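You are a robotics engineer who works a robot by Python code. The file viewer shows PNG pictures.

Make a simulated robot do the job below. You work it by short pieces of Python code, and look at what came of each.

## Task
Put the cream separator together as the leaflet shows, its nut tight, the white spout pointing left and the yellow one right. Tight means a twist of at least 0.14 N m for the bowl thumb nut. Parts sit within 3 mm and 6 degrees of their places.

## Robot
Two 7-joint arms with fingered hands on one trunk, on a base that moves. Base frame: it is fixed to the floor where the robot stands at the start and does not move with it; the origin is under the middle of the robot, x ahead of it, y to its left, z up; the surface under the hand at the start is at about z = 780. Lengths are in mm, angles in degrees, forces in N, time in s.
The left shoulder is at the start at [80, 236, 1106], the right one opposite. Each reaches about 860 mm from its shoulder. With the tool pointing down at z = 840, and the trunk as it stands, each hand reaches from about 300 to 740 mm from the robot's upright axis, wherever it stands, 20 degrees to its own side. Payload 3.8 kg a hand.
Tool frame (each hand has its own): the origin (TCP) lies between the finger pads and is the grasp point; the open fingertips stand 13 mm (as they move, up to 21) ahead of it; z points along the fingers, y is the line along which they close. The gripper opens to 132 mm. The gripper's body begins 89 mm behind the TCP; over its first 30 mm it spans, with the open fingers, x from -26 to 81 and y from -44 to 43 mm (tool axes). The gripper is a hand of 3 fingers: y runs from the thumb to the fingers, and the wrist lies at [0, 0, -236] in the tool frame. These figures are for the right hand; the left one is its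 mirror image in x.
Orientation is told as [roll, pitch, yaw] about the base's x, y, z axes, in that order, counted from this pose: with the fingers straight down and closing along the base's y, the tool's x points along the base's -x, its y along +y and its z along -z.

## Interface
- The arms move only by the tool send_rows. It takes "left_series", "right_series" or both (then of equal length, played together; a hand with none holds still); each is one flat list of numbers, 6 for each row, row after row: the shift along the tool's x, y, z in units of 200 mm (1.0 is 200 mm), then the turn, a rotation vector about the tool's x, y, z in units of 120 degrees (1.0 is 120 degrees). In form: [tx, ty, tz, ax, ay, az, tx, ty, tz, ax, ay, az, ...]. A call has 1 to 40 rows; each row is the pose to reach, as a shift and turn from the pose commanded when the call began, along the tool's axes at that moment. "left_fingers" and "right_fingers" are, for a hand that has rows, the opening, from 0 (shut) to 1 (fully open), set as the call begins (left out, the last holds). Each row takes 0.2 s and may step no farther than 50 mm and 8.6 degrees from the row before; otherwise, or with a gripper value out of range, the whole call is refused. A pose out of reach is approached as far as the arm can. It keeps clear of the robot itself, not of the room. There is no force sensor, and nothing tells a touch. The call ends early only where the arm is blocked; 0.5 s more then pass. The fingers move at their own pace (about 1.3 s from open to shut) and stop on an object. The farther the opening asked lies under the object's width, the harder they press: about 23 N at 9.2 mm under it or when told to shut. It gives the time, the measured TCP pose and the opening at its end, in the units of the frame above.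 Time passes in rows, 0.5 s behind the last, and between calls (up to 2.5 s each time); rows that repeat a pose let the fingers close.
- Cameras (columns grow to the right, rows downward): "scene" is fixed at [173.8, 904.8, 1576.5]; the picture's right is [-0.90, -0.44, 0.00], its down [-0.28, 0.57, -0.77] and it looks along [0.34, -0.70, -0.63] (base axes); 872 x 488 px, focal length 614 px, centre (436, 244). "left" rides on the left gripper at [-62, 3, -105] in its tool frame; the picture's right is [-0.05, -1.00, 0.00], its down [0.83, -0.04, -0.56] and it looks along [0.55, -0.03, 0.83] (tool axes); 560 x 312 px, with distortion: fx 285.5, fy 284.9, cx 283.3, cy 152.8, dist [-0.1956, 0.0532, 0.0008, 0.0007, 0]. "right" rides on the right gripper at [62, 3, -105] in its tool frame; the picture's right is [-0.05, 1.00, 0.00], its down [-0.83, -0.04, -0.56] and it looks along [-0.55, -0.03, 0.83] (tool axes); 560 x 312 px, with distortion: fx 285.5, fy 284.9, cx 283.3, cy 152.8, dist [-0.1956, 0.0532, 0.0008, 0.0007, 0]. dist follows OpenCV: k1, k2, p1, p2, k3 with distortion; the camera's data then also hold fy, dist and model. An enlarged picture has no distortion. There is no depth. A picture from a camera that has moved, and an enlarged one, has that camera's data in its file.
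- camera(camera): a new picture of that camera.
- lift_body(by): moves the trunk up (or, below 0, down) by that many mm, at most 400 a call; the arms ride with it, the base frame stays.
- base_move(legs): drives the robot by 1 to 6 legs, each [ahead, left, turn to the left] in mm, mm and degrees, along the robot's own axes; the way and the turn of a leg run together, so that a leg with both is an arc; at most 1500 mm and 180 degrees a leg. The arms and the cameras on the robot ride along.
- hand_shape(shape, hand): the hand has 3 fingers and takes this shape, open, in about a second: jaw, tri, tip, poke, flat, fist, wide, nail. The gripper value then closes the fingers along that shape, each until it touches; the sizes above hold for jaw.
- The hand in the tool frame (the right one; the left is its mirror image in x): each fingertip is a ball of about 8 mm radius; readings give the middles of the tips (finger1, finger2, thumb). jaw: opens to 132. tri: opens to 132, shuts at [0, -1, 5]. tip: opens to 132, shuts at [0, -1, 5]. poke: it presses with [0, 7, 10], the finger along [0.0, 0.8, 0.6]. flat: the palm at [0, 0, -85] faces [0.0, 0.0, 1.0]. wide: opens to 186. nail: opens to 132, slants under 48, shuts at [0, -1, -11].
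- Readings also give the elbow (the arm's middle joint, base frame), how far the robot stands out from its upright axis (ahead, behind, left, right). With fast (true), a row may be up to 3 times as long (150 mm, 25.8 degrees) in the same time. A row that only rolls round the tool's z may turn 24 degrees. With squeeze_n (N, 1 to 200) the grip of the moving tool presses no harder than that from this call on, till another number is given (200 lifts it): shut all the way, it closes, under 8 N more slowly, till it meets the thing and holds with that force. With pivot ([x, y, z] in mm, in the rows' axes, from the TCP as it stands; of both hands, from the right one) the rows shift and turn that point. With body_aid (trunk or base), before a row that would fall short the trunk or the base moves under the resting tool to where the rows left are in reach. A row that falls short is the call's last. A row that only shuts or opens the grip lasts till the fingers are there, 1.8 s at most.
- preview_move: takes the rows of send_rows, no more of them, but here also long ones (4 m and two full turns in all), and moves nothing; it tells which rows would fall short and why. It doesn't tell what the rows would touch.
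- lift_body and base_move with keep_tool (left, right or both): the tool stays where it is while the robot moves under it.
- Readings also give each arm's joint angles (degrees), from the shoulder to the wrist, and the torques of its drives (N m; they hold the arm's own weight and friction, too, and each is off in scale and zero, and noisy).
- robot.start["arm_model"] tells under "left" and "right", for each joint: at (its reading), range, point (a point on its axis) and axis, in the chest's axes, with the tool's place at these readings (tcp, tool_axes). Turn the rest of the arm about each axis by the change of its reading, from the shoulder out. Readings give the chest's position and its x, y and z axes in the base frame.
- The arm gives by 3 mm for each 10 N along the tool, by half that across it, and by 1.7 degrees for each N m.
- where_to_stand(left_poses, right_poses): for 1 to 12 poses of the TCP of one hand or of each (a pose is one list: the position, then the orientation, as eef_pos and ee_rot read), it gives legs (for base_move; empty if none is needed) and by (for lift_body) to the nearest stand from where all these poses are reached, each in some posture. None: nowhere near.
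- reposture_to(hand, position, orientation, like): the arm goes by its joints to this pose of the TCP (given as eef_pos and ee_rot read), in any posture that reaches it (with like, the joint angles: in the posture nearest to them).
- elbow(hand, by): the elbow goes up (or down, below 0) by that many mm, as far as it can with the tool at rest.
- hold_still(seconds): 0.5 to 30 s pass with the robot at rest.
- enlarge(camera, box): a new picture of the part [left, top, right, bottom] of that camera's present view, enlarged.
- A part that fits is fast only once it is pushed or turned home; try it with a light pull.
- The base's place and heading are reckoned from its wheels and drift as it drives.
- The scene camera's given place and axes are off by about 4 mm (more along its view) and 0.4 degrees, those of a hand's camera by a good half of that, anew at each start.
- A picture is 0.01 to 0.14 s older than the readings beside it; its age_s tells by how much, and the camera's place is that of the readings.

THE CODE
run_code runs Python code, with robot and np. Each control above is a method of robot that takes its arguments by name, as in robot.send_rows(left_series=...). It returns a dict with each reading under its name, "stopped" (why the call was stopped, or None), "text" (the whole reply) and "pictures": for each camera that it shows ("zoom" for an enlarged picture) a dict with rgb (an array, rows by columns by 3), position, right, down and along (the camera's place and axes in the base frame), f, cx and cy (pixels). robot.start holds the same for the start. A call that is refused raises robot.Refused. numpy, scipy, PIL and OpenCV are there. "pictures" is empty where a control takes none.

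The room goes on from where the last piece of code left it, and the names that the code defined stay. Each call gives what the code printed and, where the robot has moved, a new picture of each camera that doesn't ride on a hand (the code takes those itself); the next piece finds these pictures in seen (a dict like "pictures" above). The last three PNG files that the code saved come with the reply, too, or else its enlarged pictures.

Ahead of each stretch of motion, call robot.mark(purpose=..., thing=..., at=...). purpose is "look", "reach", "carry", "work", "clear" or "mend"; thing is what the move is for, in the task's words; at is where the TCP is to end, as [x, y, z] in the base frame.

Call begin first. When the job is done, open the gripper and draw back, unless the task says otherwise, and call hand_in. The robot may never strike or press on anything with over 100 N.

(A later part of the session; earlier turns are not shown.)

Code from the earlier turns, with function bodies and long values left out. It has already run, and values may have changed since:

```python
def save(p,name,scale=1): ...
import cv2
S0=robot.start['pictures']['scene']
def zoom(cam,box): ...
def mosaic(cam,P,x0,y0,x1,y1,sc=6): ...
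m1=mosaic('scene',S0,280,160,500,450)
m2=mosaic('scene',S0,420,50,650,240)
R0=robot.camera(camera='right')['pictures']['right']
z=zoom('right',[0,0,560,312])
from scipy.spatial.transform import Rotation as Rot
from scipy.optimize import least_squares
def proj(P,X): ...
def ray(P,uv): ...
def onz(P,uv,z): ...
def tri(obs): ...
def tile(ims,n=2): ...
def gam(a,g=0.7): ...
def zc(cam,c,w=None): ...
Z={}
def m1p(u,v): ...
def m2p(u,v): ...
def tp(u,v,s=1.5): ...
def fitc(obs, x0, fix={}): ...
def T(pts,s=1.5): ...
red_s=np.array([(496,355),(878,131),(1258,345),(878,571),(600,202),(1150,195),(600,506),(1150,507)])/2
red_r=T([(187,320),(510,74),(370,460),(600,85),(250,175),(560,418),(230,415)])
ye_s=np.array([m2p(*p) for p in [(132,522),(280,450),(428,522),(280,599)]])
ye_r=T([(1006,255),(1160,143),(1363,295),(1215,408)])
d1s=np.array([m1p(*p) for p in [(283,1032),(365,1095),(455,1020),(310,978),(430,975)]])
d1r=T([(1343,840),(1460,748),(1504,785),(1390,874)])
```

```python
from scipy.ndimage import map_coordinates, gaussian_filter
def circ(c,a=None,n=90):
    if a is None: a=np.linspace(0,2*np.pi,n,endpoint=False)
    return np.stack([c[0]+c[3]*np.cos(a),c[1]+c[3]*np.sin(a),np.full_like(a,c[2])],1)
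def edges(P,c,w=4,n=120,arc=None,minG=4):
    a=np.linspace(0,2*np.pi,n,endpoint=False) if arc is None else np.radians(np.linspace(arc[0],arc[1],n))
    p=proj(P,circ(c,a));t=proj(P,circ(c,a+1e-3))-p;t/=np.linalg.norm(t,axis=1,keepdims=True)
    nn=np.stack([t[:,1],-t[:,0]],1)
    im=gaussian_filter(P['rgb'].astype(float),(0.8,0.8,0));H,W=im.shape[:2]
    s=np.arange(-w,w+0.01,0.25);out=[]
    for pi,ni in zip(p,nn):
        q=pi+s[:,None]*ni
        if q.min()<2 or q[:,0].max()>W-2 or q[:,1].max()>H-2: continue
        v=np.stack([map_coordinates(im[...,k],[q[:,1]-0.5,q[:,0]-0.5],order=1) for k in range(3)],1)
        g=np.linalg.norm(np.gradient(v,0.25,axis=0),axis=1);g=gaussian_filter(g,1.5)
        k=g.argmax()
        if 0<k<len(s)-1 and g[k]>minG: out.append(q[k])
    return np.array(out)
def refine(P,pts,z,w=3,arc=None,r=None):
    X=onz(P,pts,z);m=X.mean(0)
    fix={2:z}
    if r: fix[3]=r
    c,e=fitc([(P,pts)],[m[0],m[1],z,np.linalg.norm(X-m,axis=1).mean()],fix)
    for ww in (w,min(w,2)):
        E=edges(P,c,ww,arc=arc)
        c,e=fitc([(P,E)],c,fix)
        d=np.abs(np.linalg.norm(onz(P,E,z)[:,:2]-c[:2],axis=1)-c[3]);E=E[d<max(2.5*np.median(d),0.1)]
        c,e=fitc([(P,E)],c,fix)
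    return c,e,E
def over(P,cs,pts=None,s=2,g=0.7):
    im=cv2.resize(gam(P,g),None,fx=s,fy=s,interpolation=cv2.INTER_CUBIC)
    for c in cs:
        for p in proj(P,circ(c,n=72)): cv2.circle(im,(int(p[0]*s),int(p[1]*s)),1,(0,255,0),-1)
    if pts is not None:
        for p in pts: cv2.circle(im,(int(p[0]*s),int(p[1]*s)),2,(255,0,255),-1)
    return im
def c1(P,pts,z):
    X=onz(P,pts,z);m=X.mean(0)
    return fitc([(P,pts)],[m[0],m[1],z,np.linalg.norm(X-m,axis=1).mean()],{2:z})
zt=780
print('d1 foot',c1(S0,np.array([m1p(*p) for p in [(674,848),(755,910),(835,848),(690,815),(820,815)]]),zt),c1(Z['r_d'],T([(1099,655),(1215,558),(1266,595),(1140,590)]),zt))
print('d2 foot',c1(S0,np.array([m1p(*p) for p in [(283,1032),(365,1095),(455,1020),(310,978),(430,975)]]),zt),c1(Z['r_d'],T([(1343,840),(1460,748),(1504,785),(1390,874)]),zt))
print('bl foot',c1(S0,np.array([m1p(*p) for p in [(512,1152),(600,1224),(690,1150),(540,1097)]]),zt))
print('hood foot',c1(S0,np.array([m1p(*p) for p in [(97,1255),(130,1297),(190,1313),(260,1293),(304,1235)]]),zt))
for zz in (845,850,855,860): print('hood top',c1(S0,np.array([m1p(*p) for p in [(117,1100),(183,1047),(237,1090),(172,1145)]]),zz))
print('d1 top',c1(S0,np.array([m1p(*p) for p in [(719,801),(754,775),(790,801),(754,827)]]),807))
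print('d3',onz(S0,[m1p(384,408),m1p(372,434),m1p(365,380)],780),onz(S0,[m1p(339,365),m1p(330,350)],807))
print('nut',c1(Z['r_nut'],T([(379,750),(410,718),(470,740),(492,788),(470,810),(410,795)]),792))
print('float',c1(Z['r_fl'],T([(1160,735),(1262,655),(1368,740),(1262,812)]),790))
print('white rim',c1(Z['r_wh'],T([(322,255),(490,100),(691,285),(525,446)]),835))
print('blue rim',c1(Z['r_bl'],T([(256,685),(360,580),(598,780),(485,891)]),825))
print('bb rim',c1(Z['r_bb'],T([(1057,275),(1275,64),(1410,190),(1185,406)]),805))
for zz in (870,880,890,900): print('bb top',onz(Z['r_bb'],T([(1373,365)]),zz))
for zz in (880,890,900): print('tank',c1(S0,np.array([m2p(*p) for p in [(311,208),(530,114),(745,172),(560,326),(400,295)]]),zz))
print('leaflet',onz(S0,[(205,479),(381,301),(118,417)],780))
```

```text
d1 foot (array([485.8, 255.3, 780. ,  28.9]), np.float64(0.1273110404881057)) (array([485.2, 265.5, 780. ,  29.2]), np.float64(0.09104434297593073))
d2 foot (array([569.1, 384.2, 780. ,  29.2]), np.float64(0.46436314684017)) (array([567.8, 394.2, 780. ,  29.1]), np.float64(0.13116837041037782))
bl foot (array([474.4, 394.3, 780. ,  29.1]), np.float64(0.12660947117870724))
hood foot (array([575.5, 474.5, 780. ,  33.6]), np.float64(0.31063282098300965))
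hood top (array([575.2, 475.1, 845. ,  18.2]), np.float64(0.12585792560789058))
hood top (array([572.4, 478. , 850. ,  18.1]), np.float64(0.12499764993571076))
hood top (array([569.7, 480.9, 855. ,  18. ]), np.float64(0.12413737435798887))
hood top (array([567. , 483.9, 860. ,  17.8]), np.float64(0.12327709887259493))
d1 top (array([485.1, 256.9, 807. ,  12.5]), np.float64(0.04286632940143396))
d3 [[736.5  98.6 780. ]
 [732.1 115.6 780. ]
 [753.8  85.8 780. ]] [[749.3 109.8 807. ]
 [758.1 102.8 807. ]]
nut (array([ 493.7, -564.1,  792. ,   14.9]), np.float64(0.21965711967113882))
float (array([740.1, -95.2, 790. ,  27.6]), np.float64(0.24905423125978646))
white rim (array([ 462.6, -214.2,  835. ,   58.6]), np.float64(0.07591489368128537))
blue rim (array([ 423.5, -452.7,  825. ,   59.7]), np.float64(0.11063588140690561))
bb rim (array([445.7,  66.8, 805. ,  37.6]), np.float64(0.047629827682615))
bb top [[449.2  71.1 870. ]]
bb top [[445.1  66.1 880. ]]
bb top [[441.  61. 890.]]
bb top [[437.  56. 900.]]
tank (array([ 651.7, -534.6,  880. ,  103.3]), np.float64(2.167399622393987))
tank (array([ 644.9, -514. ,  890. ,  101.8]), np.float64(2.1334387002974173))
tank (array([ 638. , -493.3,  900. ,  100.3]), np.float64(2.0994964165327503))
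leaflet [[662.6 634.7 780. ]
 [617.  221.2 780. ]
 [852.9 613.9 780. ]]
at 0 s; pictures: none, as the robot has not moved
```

```python
from scipy.spatial.transform import Slerp
R00=np.diag([-1.,1,-1])
def RR(yaw=0,pitch=0,roll=0): return Rot.from_euler('xyz',[roll,pitch,yaw],degrees=True).as_matrix()@R00
def Rrd(e): return RR(e[2],e[1],e[0])
def eul(R): return Rot.from_matrix(R@R00).as_euler('xyz',degrees=True)
last=robot.start
CMD={h:(np.array(last[h+'_eef_pos'],float),Rrd(last[h+'_ee_rot'])) for h in ('left','right')}
def meas(h,r=None):
    r=r or last
    return np.array(r[h+'_eef_pos'],float),Rrd(r[h+'_ee_rot'])
def torows(h,poses):
    p0,R0_=CMD[h];o=[]
    for p,R in poses:
        o+=list(R0_.T@(np.array(p,float)-p0)/200)+list(Rot.from_matrix(R0_.T@R).as_rotvec(degrees=True)/120)
    return [float(x) for x in o]
def pv(h,poses):
    r=robot.preview_move(**{h+'_series':torows(h,poses)})
    return r['text']
for nm,p in dict(bb=(445,67,860),st=(597,60,1080),d3=(757,100,810),hood=(573,479,845)).items():
    print(nm,pv('left',[((p[0],p[1],max(p[2],1000)),RR(0)),(p,RR(0))]))
for nm,p in dict(nut=(494,-564,790),ye=(677,-309,825),fl=(740,-95,805),st=(597,60,1100),st2=(597,60,1200),tank=(600,-420,880),tank2=(645,-514,880)).items():
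    print(nm,pv('right',[((p[0],p[1],max(p[2],1000)),RR(0)),(p,RR(0))]))
print(onz(R0,[(30,37),(280,24),(450,35),(280,212),(75,150)],783))
```

```text
bb every row is in reach
left fingertips at the last pose, as now bent (base frame): [[457.0, 140.0, 855.0], [433.0, 140.0, 855.0], [445.0, -9.0, 856.0]]
st every row is in reach
left fingertips at the last pose, as now bent (base frame): [[609.0, 133.0, 1075.0], [585.0, 133.0, 1075.0], [597.0, -16.0, 1076.0]]
d3 left hand would fall short: row 1, 2 (row 1: the arm is stretched; short by 80.0 mm and 0.0 degrees; no clear posture reaches the last pose from here; it does with the base 100.0 mm ahead and 0.0 to the left and the trunk moved by -150.0; with body_aid the robot looks for a place from which the rows are in reach)
left fingertips at the last pose, as now bent (base frame): [[769.0, 173.0, 805.0], [745.0, 173.0, 805.0], [757.0, 24.0, 806.0]]
hood every row is in reach
left fingertips at the last pose, as now bent (base frame): [[585.0, 552.0, 840.0], [561.0, 552.0, 840.0], [573.0, 403.0, 841.0]]
nut every row is in reach
right fingertips at the last pose, as now bent (base frame): [[483.0, -490.0, 786.0], [507.0, -490.0, 786.0], [495.0, -639.0, 787.0]]
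ye every row is in reach
right fingertips at the last pose, as now bent (base frame): [[665.0, -235.0, 821.0], [689.0, -235.0, 821.0], [677.0, -384.0, 822.0]]
fl right hand would fall short: row 1, 2 (row 1: the arm is stretched; short by 76.0 mm and 0.0 degrees; no clear posture reaches the last pose from here; it does with the base 100.0 mm ahead and 0.0 to the left and the trunk moved by -150.0; it does with the tool turned by [0.0, -30.0, 0.0] degrees about the base axes; with body_aid the robot looks for a place from which the rows are in reach)
right fingertips at the last pose, as now bent (base frame): [[729.0, -21.0, 801.0], [753.0, -21.0, 801.0], [741.0, -170.0, 802.0]]
st right hand would fall short: row 1, 2 (row 1: the arm is stretched; short by 11.0 mm and 0.0 degrees; no clear posture reaches the last pose from here; it does with the base 100.0 mm ahead and 0.0 to the left; it does with the tool turned by [11.0, -11.0, 0.0] degrees about the base axes; with body_aid the robot looks for a place from which the rows are in reach)
right fingertips at the last pose, as now bent (base frame): [[585.0, 134.0, 1096.0], [609.0, 134.0, 1096.0], [597.0, -15.0, 1097.0]]
st2 right hand would fall short: row 1, 2 (row 1: joint 6 at its end (1 is at the shoulder); short by 56.0 mm and 0.0 degrees; no clear posture reaches the last pose from here; it does with the base 141.0 mm ahead and 141.0 to the left; it does with the tool turned by [21.0, -21.0, 0.0] degrees about the base axes; with body_aid the robot looks for a place from which the rows are in reach)
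right fingertips at the last pose, as now bent (base frame): [[585.0, 134.0, 1196.0], [609.0, 134.0, 1196.0], [597.0, -15.0, 1197.0]]
tank every row is in reach
right fingertips at the last pose, as now bent (base frame): [[588.0, -346.0, 876.0], [612.0, -346.0, 876.0], [600.0, -495.0, 877.0]]
tank2 right hand would fall short: row 1, 2 (row 1: the arm is stretched; short by 27.0 mm and 0.0 degrees; the last pose is in reach with the trunk moved by -50.0 mm; with body_aid the robot looks for a place from which the rows are in reach)
right fingertips at the last pose, as now bent (base frame): [[633.0, -440.0, 876.0], [657.0, -440.0, 876.0], [645.0, -589.0, 877.0]]
[[ 325.5 -604.6  783. ]
 [ 359.2 -139.1  783. ]
 [ 379.9  158.4  783. ]
 [ 784.5 -164.8  783. ]
 [ 577.5 -622.1  783. ]]
at 0 s; pictures: scene
```

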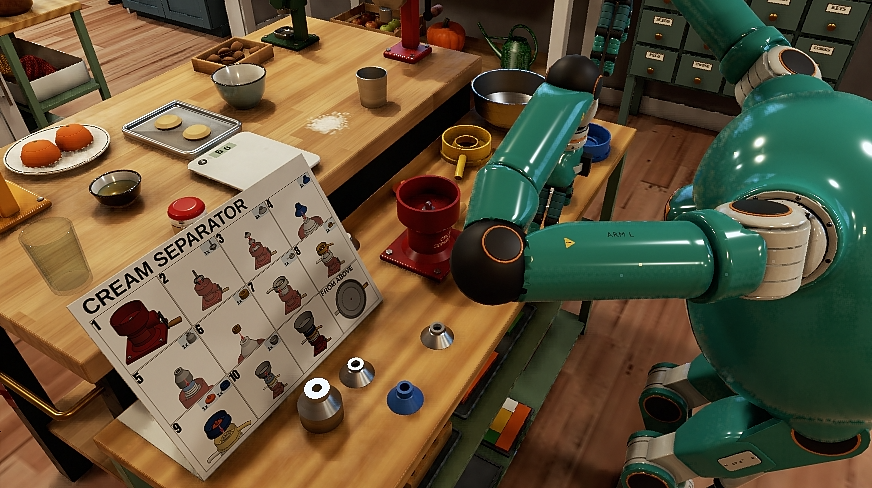

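```python
L=[[445,67,860,0,0,0],[597,60,1040,0,0,0],[597,60,930,0,0,0],[757,100,805,0,0,0],[757,100,960,0,0,0],[573,479,845,0,0,0],[473,398,810,0,0,0],[484,260,805,0,0,0]]
Rr=[[494,-564,790,0,0,0],[677,-309,825,0,0,0],[740,-95,805,0,0,0],[597,60,1100,0,0,0],[463,-214,825,0,0,0],[423,-453,815,0,0,0],[645,-514,880,0,0,0],[597,60,980,0,0,0]]
print(robot.where_to_stand(left_poses=L,right_poses=Rr)['text'])
print(robot.where_to_stand(left_poses=L)['text'])
print(robot.where_to_stand(right_poses=Rr)['text'])
print(robot.where_to_stand(right_poses=[[597,-40,1170,0,0,0],[597,-40,1130,0,0,0]],left_poses=[[597,160,1170,0,0,0]])['text'])
# stand plate orientation
A=onz(S0,[m1p(479,462),m1p(775,578),m1p(606,330)],795);print(A, np.degrees(np.arctan2(*(A[0]-A[1])[1::-1])),np.degrees(np.arctan2(*(A[2]-A[0])[1::-1])))
B=onz(S0,[m1p(524,439),m1p(755,531)],800);print(B,np.degrees(np.arctan2(*(B[0]-B[1])[1::-1])))
Z['r_pl']=zc('right',(392,135),100);save(gam(Z['r_pl']),'a.png',2)
Z['r_tk']=zc('right',(105,190),130);save(gam(Z['r_tk']),'b.png',2)
Z['s_tk']=zc('scene',(510,105));save(gam(Z['s_tk'],0.55),'c.png',2)
```

```text
legs: None
by: None
legs: [[75.0, 0.0, 0.0], [0.0, 0.0, -30.0]]
by: 0.0
legs: [[75.0, 0.0, 0.0], [0.0, 0.0, 15.0]]
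by: 0.0
legs: [[75.0, 75.0, 0.0]]
by: 0.0
[[672.8 126.7 795. ]
 [533.9 137.1 795. ]
 [667.4  26.4 795. ]] -4.269239947345403 -93.12567286126594
[[660.3 111.  800. ]
 [550.5 120.8 800. ]] -5.0576617986759675
at 0 s; pictures: scene, a.png, b.png, c.png
```

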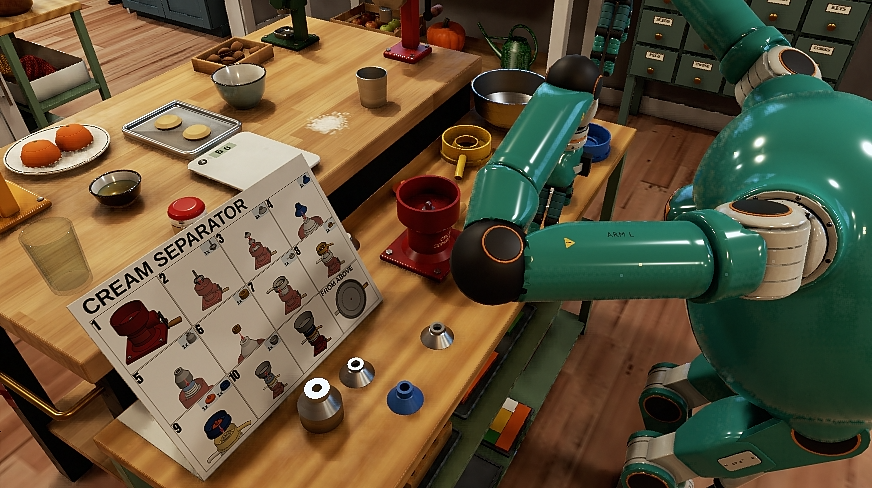

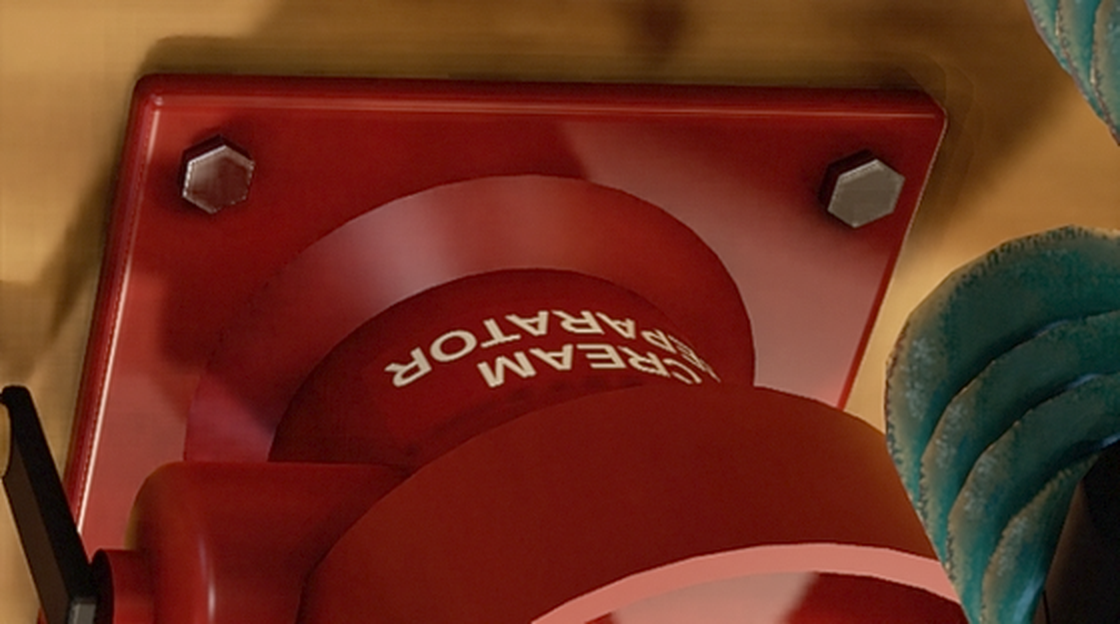

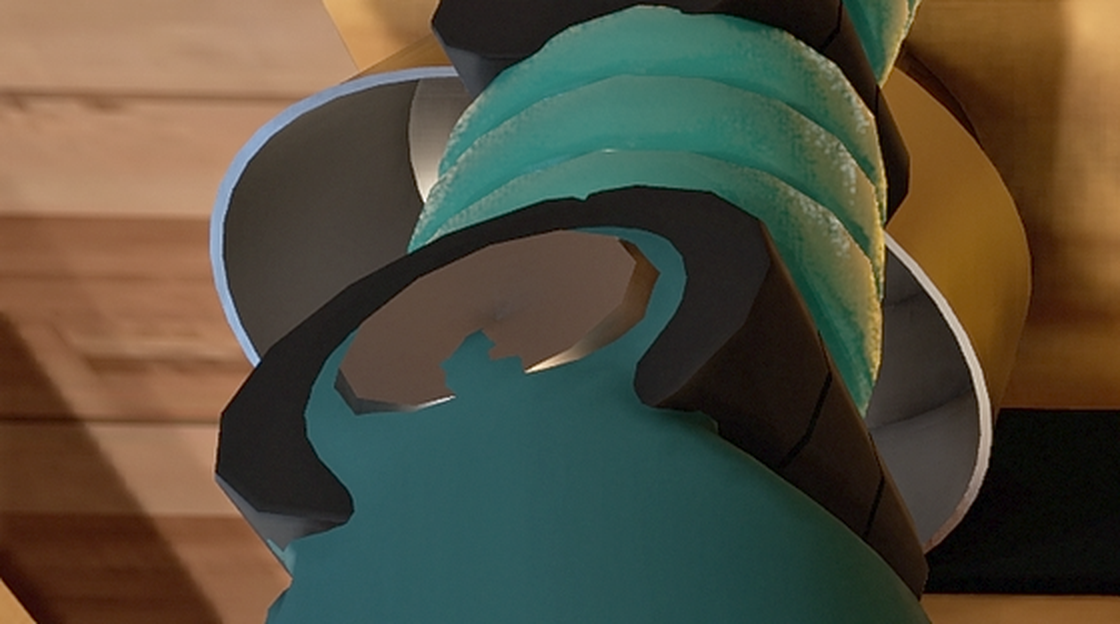

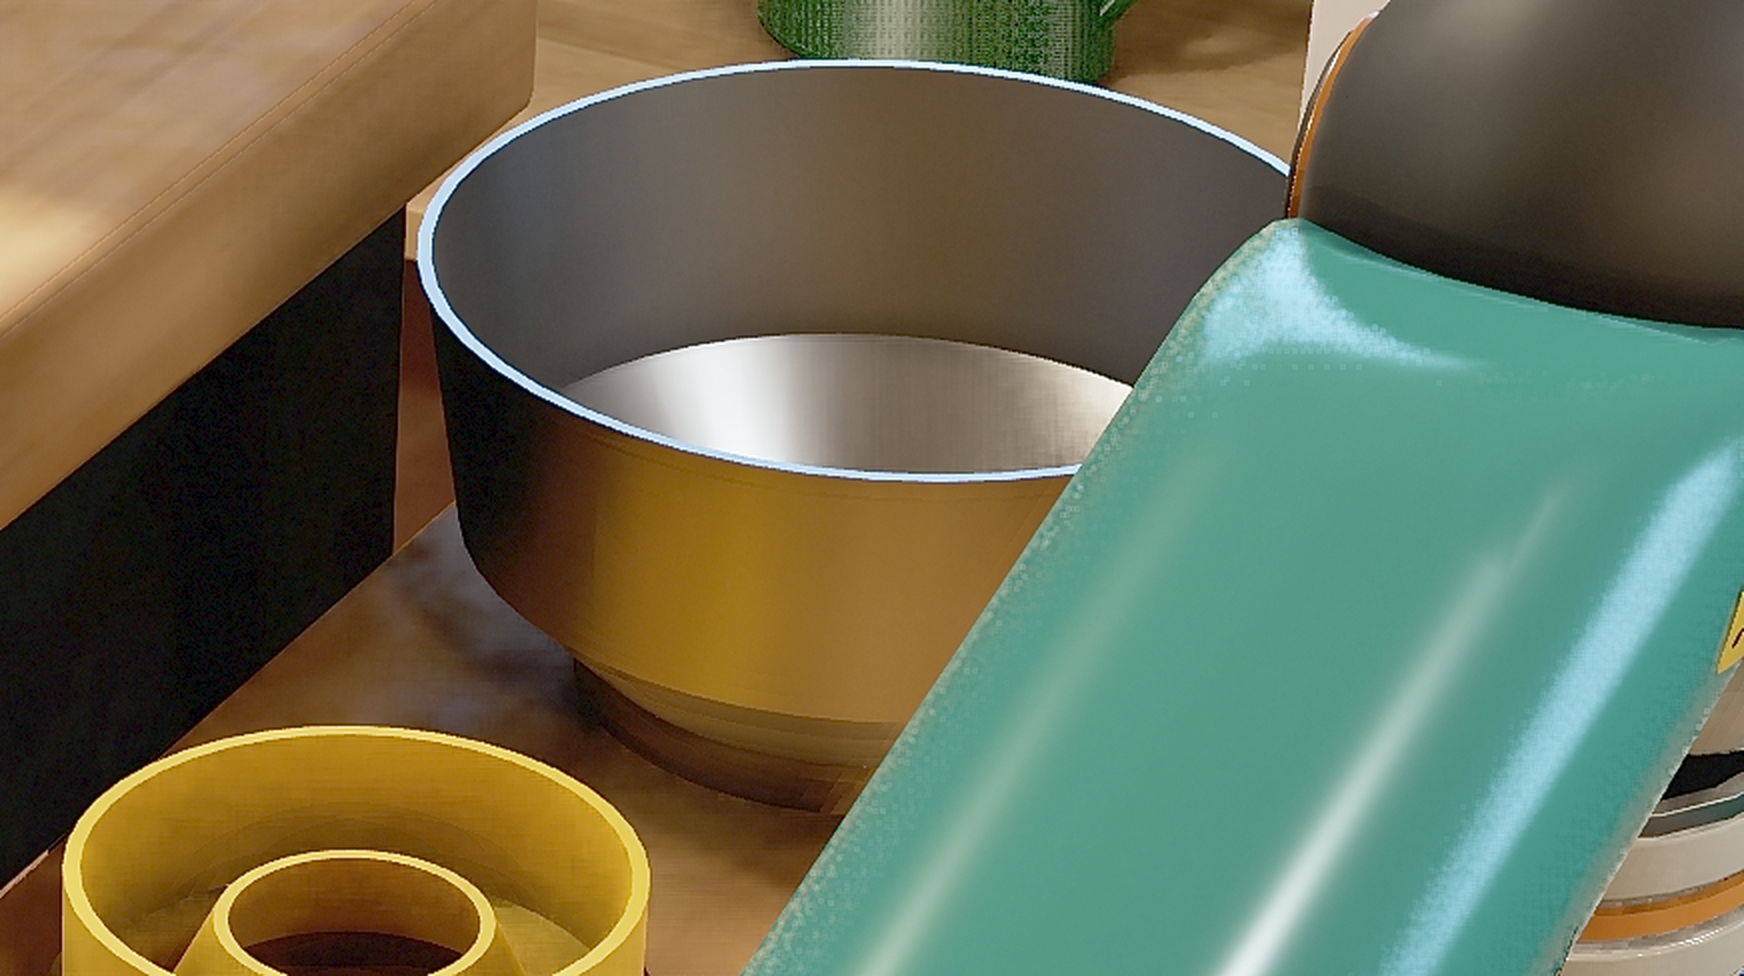

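```python
AM=robot.start['arm_model']
def fk(h,q,chest=None):
    m=AM[h];Tm=np.eye(4);pts=[];axs=[]
    for i in range(7):
        a=np.array(m['axis'][i]);a/=np.linalg.norm(a);p=np.array(m['point'][i])
        pts.append(Tm[:3,:3]@p+Tm[:3,3]);axs.append(Tm[:3,:3]@a)
        R=Rot.from_rotvec(a*np.radians(q[i]-m['at'][i])).as_matrix()
        J=np.eye(4);J[:3,:3]=R;J[:3,3]=p-R@p;Tm=Tm@J
    p=Tm[:3,:3]@np.array(m['tcp'])+Tm[:3,3];R=Tm[:3,:3]@np.array(m['tool_axes']).T
    cp,cR=chest if chest is not None else (np.array(last['chest position']),np.array(last['chest axes']).T)
    return cp+cR@p,cR@R,np.array([cp+cR@x for x in pts]),np.array([cR@x for x in axs])
def ik(h,p,R,q0=None,chest=None):
    q0=np.array(q0 if q0 is not None else last[h+'_joint angles'],float)
    rg=np.array(AM[h]['range']);q0=np.clip(q0,rg[:,0]+.6,rg[:,1]-.6)
    def f(q):
        pp,RRr,_,_=fk(h,q,chest)
        return np.r_[pp-p,5*Rot.from_matrix(RRr@R.T).as_rotvec(degrees=True),0.01*(q-q0)]
    s=least_squares(f,q0,bounds=(rg[:,0]+.5,rg[:,1]-.5))
    return s.x,np.linalg.norm(s.fun[:6])
print(fk('left',last['left_joint angles'])[:3])
ch0=(np.array(last['chest position']),np.array(last['chest axes']).T)
for dx in (80,110,140):
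    ch=(ch0[0]+[dx,0,0],ch0[1]);print('dx',dx)
    for h,PP in (('left',L+[[597,160,1150]]),('right',Rr+[[597,-40,1150],[597,60,1060]])):
        for p in PP:
            q,e=ik(h,np.array(p[:3]),RR(0),chest=ch);print(h,p[:3],q.round(0),round(e,1))
ts=np.array([(417,250),(860,60),(1250,150),(950,482),(600,430),(560,110)])/2
tr=np.array([(210,240),(300,92),(430,68),(240,340),(990,430),(940,285),(950,530)])/2
print(fitc([(Z['s_tk'],ts),(Z['r_tk'],tr)],[645,-514,890,100]))
for zz in (890,900,910): print(c1(Z['r_tk'],tr,zz),c1(Z['s_tk'],ts,zz))
B=onz(Z['r_pl'],np.array([(219,178),(866,192)])/2,800);print(B,np.degrees(np.arctan2(*(B[1]-B[0])[1::-1])))
```

```text
(array([345.1, 139. , 986.5]), array([[-1., -0., -0.],
       [-0.,  1., -0.],
       [ 0., -0., -1.]]), array([[  52.1,  173.7, 1091.9],
       [  79.9,  235.4, 1105.6],
       [ 152.9,  298.6, 1111. ],
       [ 340.6,  425. , 1135.4],
       [ 361.2,  333.7, 1169.7],
       [ 345.2,  139.1, 1222.8],
       [ 345.2,  139.1, 1167.8]]))
dx 80
left [445, 67, 860] [ 94.  48. -62. 127. -95.  98.   7.] 0.0
left [597, 60, 1040] [116.  44. -56.  85. -83. 111. -21.] 0.0
left [597, 60, 930] [106.  44. -61.  92. -90. 101. -20.] 0.0
left [757, 100, 805] [106.  23. -70.  28. -96.  85. -62.] 0.0
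left [757, 100, 960] [119.  26. -68.  26. -93.  99. -64.] 0.0
left [573, 479, 845] [ 75.  93. -57.  90. -84.  80. -73.] 0.0
left [473, 398, 810] [ 73. 103. -66. 121. -88.  67. -52.] 0.0
left [484, 260, 805] [ 76.  81. -59. 126. -97.  83. -26.] 0.0
left [597, 160, 1150] [132.  59. -68.  78. -70. 114. -35.] 0.0
right [494, -564, 790] [ 84. 105. -89.  92. 106. -60. -88.] 0.0
right [677, -309, 825] [ 97.  66. -75.  76.  92. -82. -58.] 0.0
right [740, -95, 805] [107.  29. -81.  42.  93. -82. -55.] 0.0
right [597, 60, 1100] [ 135.   26.  -70.   58.  106. -107.  -25.] 0.0
right [463, -214, 825] [ 91.  78. -72. 132.  85. -81. -15.] 0.0
right [423, -453, 815] [ 93. 116. -94. 124.  94. -61. -63.] 0.0
right [645, -514, 880] [ 94.  82. -73.  63.  99. -86. -87.] 0.0
right [597, 60, 980] [124.  28. -73.  72. 100. -96. -18.] 0.0
right [597, -40, 1150] [ 135.   41.  -66.   67.  107. -114.  -27.] 0.0
right [597, 60, 1060] [ 131.   27.  -70.   64.  104. -103.  -22.] 0.0
dx 110
left [445, 67, 860] [ 94.  47. -62. 132. -95.  99.  13.] 0.0
left [597, 60, 1040] [115.  46. -55.  92. -81. 111. -15.] 0.0
left [597, 60, 930] [105.  46. -60.  99. -89. 102. -14.] 0.0
left [757, 100, 805] [102.  32. -70.  50. -97.  86. -50.] 0.0
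left [757, 100, 960] [115.  35. -66.  49. -92. 101. -51.] 0.0
left [573, 479, 845] [ 74.  99. -61.  97. -81.  76. -72.] 0.0
left [473, 398, 810] [ 74. 108. -70. 127. -89.  64. -50.] 0.0
left [484, 260, 805] [ 74.  84. -59. 133. -98.  81. -22.] 0.0
left [597, 160, 1150] [132.  62. -65.  86. -67. 114. -29.] 0.0
right [494, -564, 790] [ 86. 110. -94.  98. 105. -57. -87.] 0.0
right [677, -309, 825] [ 95.  71. -74.  86.  92. -81. -53.] 0.0
right [740, -95, 805] [106.  36. -80.  58.  91. -82. -45.] 0.0
right [597, 60, 1100] [ 135.   29.  -68.   68.  107. -107.  -17.] 0.0
right [463, -214, 825] [ 90.  80. -71. 138.  84. -81. -10.] 0.0
right [423, -453, 815] [ 94. 121. -98. 129.  92. -59. -63.] 0.0
right [645, -514, 880] [ 92.  89. -73.  73. 100. -84. -84.] 0.0
right [597, 60, 980] [123.  30. -72.  80. 101. -96. -12.] 0.0
right [597, -40, 1150] [ 134.   43.  -63.   76.  110. -114.  -21.] 0.0
right [597, 60, 1060] [ 131.   30.  -69.   73.  105. -103.  -15.] 0.0
dx 140
left [445, 67, 860] [ 94.  46. -62. 137. -94. 100.  20.] 0.0
left [597, 60, 1040] [114.  47. -53.  99. -78. 111.  -9.] 0.0
left [597, 60, 930] [104.  47. -59. 106. -88. 102.  -8.] 0.0
left [757, 100, 805] [100.  37. -69.  64. -98.  87. -43.] 0.0
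left [757, 100, 960] [112.  40. -63.  63. -92. 102. -43.] 0.0
left [573, 479, 845] [ 75. 105. -65. 103. -79.  72. -71.] 0.0
left [473, 398, 810] [ 75. 113. -74. 132. -90.  61. -49.] 0.0
left [484, 260, 805] [ 72.  87. -59. 139. -99.  80. -19.] 0.0
left [597, 160, 1150] [131.  64. -63.  93. -64. 114. -24.] 0.0
right [494, -564, 790] [ 89. 115. -99. 103. 104. -55. -87.] 0.0
right [677, -309, 825] [ 93.  75. -74.  94.  92. -80. -49.] 0.0
right [740, -95, 805] [104.  41. -79.  70.  90. -82. -38.] 0.0
right [597, 60, 1100] [ 134.   31.  -66.   76.  109. -106.  -11.] 0.0
right [463, -214, 825] [ 72.  77. -51. 143.  82. -91.  -7.] 0.0
right [423, -453, 815] [  96.  126. -101.  133.   90.  -59.  -63.] 0.0
right [645, -514, 880] [ 92.  95. -75.  82. 102. -81. -82.] 0.0
right [597, 60, 980] [123.  32. -71.  87. 101. -96.  -6.] 0.0
right [597, -40, 1150] [ 134.   45.  -61.   83.  113. -114.  -14.] 0.0
right [597, 60, 1060] [ 130.   32.  -68.   81.  107. -103.   -9.] 0.0
(array([ 636.9, -496.7,  897.8,  102.7]), np.float64(4.489095852155353))
(array([ 632.6, -501.6,  890. ,  100.3]), np.float64(0.7426477303336919)) (array([ 644.2, -513.6,  890. ,  103.6]), np.float64(1.4282316077171229))
(array([ 623.5, -491.9,  900. ,   97.7]), np.float64(0.7226025707525001)) (array([ 637.3, -493. ,  900. ,  102.1]), np.float64(1.4068082013492167))
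(array([ 614.4, -482.2,  910. ,   95.1]), np.float64(0.7025877482355786)) (array([ 630.5, -472.3,  910. ,  100.6]), np.float64(1.3853861416229245))
[[537.8   6.4 800. ]
 [547.4 125.4 800. ]] 85.3868901000502
at 0 s; pictures: none, as the robot has not moved
```

```python
def brief(r=None,hs=('left','right')):
    r=r or last
    print('t',r['clock'],'stopped',r['stopped'],'base',r['robot x, y, heading'],'chest',r['chest position'])
    for h in hs:
        print(h,r[h+'_eef_pos'],r[h+'_ee_rot'],'w',r[h+'_gripper_width'],'tips',r[h+'_fingertips']);print('   q',r[h+'_joint angles'],'tq',r[h+'_joint torques'],'elb',r[h+'_elbow'])
Zinit=dict(Z)
robot.mark(purpose='reach',thing='bowl base',at=[455,140,987])
last=robot.base_move(legs=[[110,0,0]])
print(last['text'])
```

```text
clock: 5.1
left_eef_pos: [445.4, 139.2, 987.1]
left_ee_rot: [0.0, 0.0, 0.1]
left_gripper_width: 132.0
left_shape: jaw
left_fingertips: [[-12.2, 74.4, 5.2], [11.5, 74.4, 5.0], [0.0, -75.1, 4.3]]
left_joint angles: [102.4, 64.0, -46.4, 132.3, -71.0, 105.2, 4.7]
left_joint torques: [11.5, 3.01, 7.08, -1.69, 0.05, -0.1, -0.13]
left_elbow: [440.0, 425.7, 1134.9]
right_eef_pos: [449.3, -132.8, 1166.9]
right_ee_rot: [0.1, 0.1, 0.0]
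right_gripper_width: 131.9
right_shape: jaw
right_fingertips: [[11.2, 74.3, 4.8], [-12.4, 74.0, 5.3], [0.5, -75.2, 3.9]]
right_joint angles: [131.8, 64.7, -51.4, 109.8, 128.9, -115.2, -0.8]
right_joint torques: [12.35, 2.29, 4.41, -3.54, 0.1, 0.08, -0.03]
right_elbow: [421.6, -394.9, 1259.1]
trunk travel left (down, up): [-400.0, 82.0]
robot x, y, heading: [98.7, -4.7, 0.2]
stands out: [432.0, 280.0, 497.0, 466.0]
chest position: [134.4, 1.5, 1100.1]
chest axes: [[0.9148, 0.0015, -0.4039], [-0.0017, 1.0, 0.0], [0.4039, 0.0007, 0.9148]]
stopped in leg 1: the robot was blocked (the scanner: something stands in the base's way); the commanded pose is now the measured one
at 5 s; pictures: scene
```

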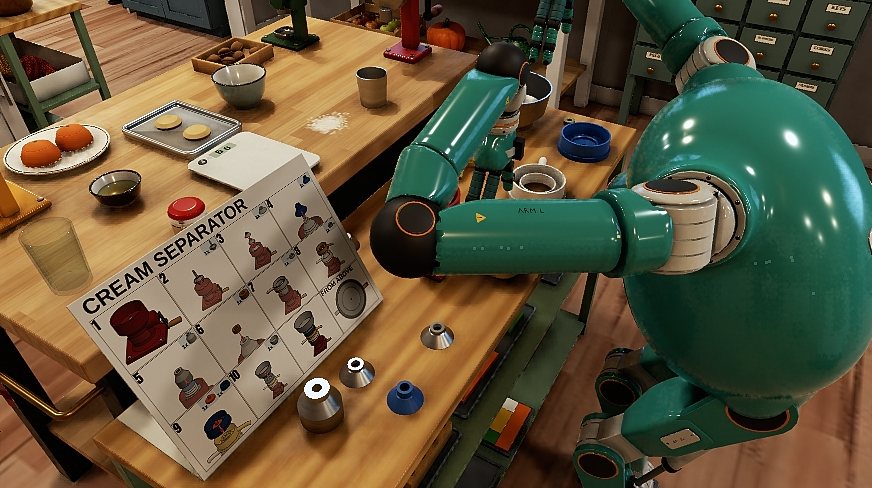

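```python
CMD={h:meas(h) for h in ('left','right')}
def cam(c):
    return robot.camera(camera=c)['pictures'][c]
R1=cam('right');L1=cam('left')
save(gam(R1),'a.png',2);save(gam(L1),'b.png',2)
print(R1['position'],L1['position'])
```

```text
[ 385.5 -131.4 1271.9] [ 507.4  143.3 1091. ]
at 5 s; pictures: a.png, b.png
```

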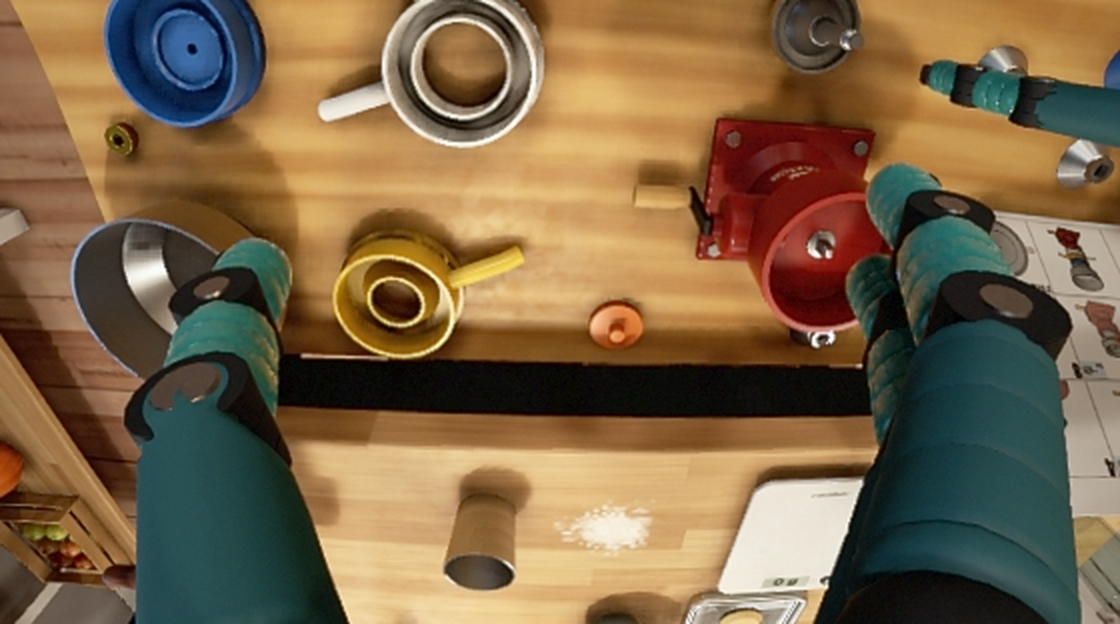

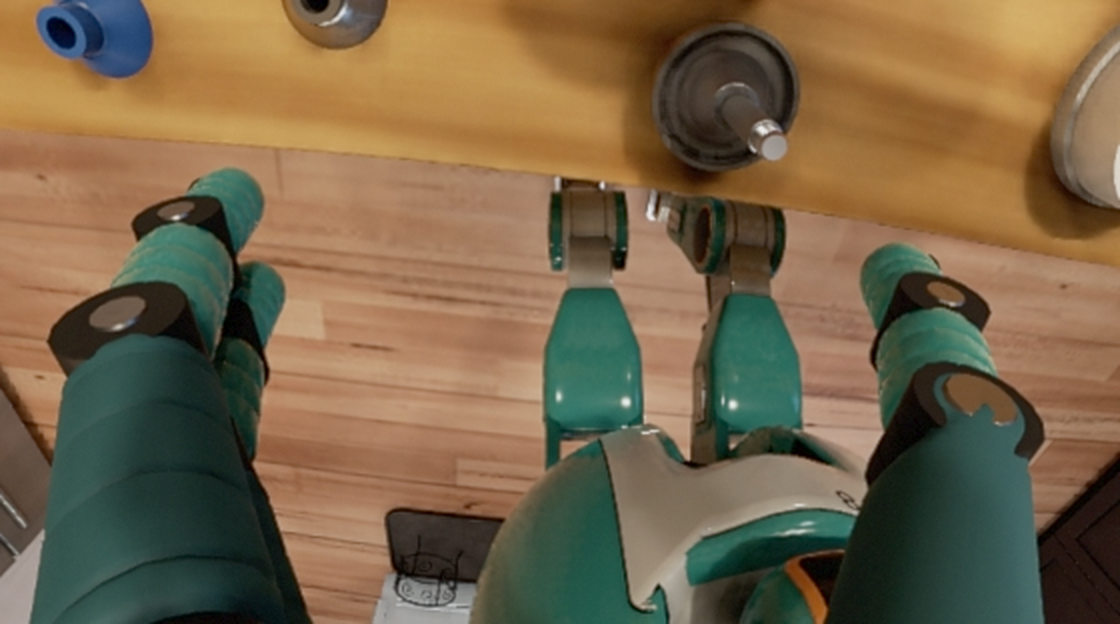

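```python
r=robot.camera(camera='right');print(r.keys());print(r['text'])
r=robot.camera(camera='right');print(r['pictures']['right']['position'],r['pictures']['right']['along']*1000)
r=robot.camera(camera='left');print(r['pictures']['left']['position'],r['pictures']['left']['along']*1000)
RAW={'scene':S0}
def zat(c,X,w=None,P=None):
    P=P or (S0 if c=='scene' else cam(c))
    z=zc(c,proj(P,X)[0],w);z['cam']=c;return z
Z={}
Z['l_bb']=zat('left',(445,67,830),110);Z['l_bl']=zat('left',(473,398,800));Z['r_bb']=zat('right',(445,67,830));Z['r_sp']=zat('right',(597,70,915),130)
save(tile([gam(Z[k]) for k in ['l_bb','l_bl','r_bb','r_sp']]),'a.png',1.5)
Z['s_wh']=zat('scene',(463,-214,820));Z['s_bl']=zat('scene',(440,-470,810))
save(tile([gam(Z[k]) for k in ['s_wh','s_bl']],1),'b.png',1.5)
```

```text
dict_keys(['stopped', 'text', 'taken', 'pictures'])
taken
[ 385.5 -131.4 1271.9] [ 554.7  -28.4 -831.6]
[ 507.4  143.3 1091. ] [-554.9  -31.  -831.3]
at 5 s; pictures: a.png, b.png
```

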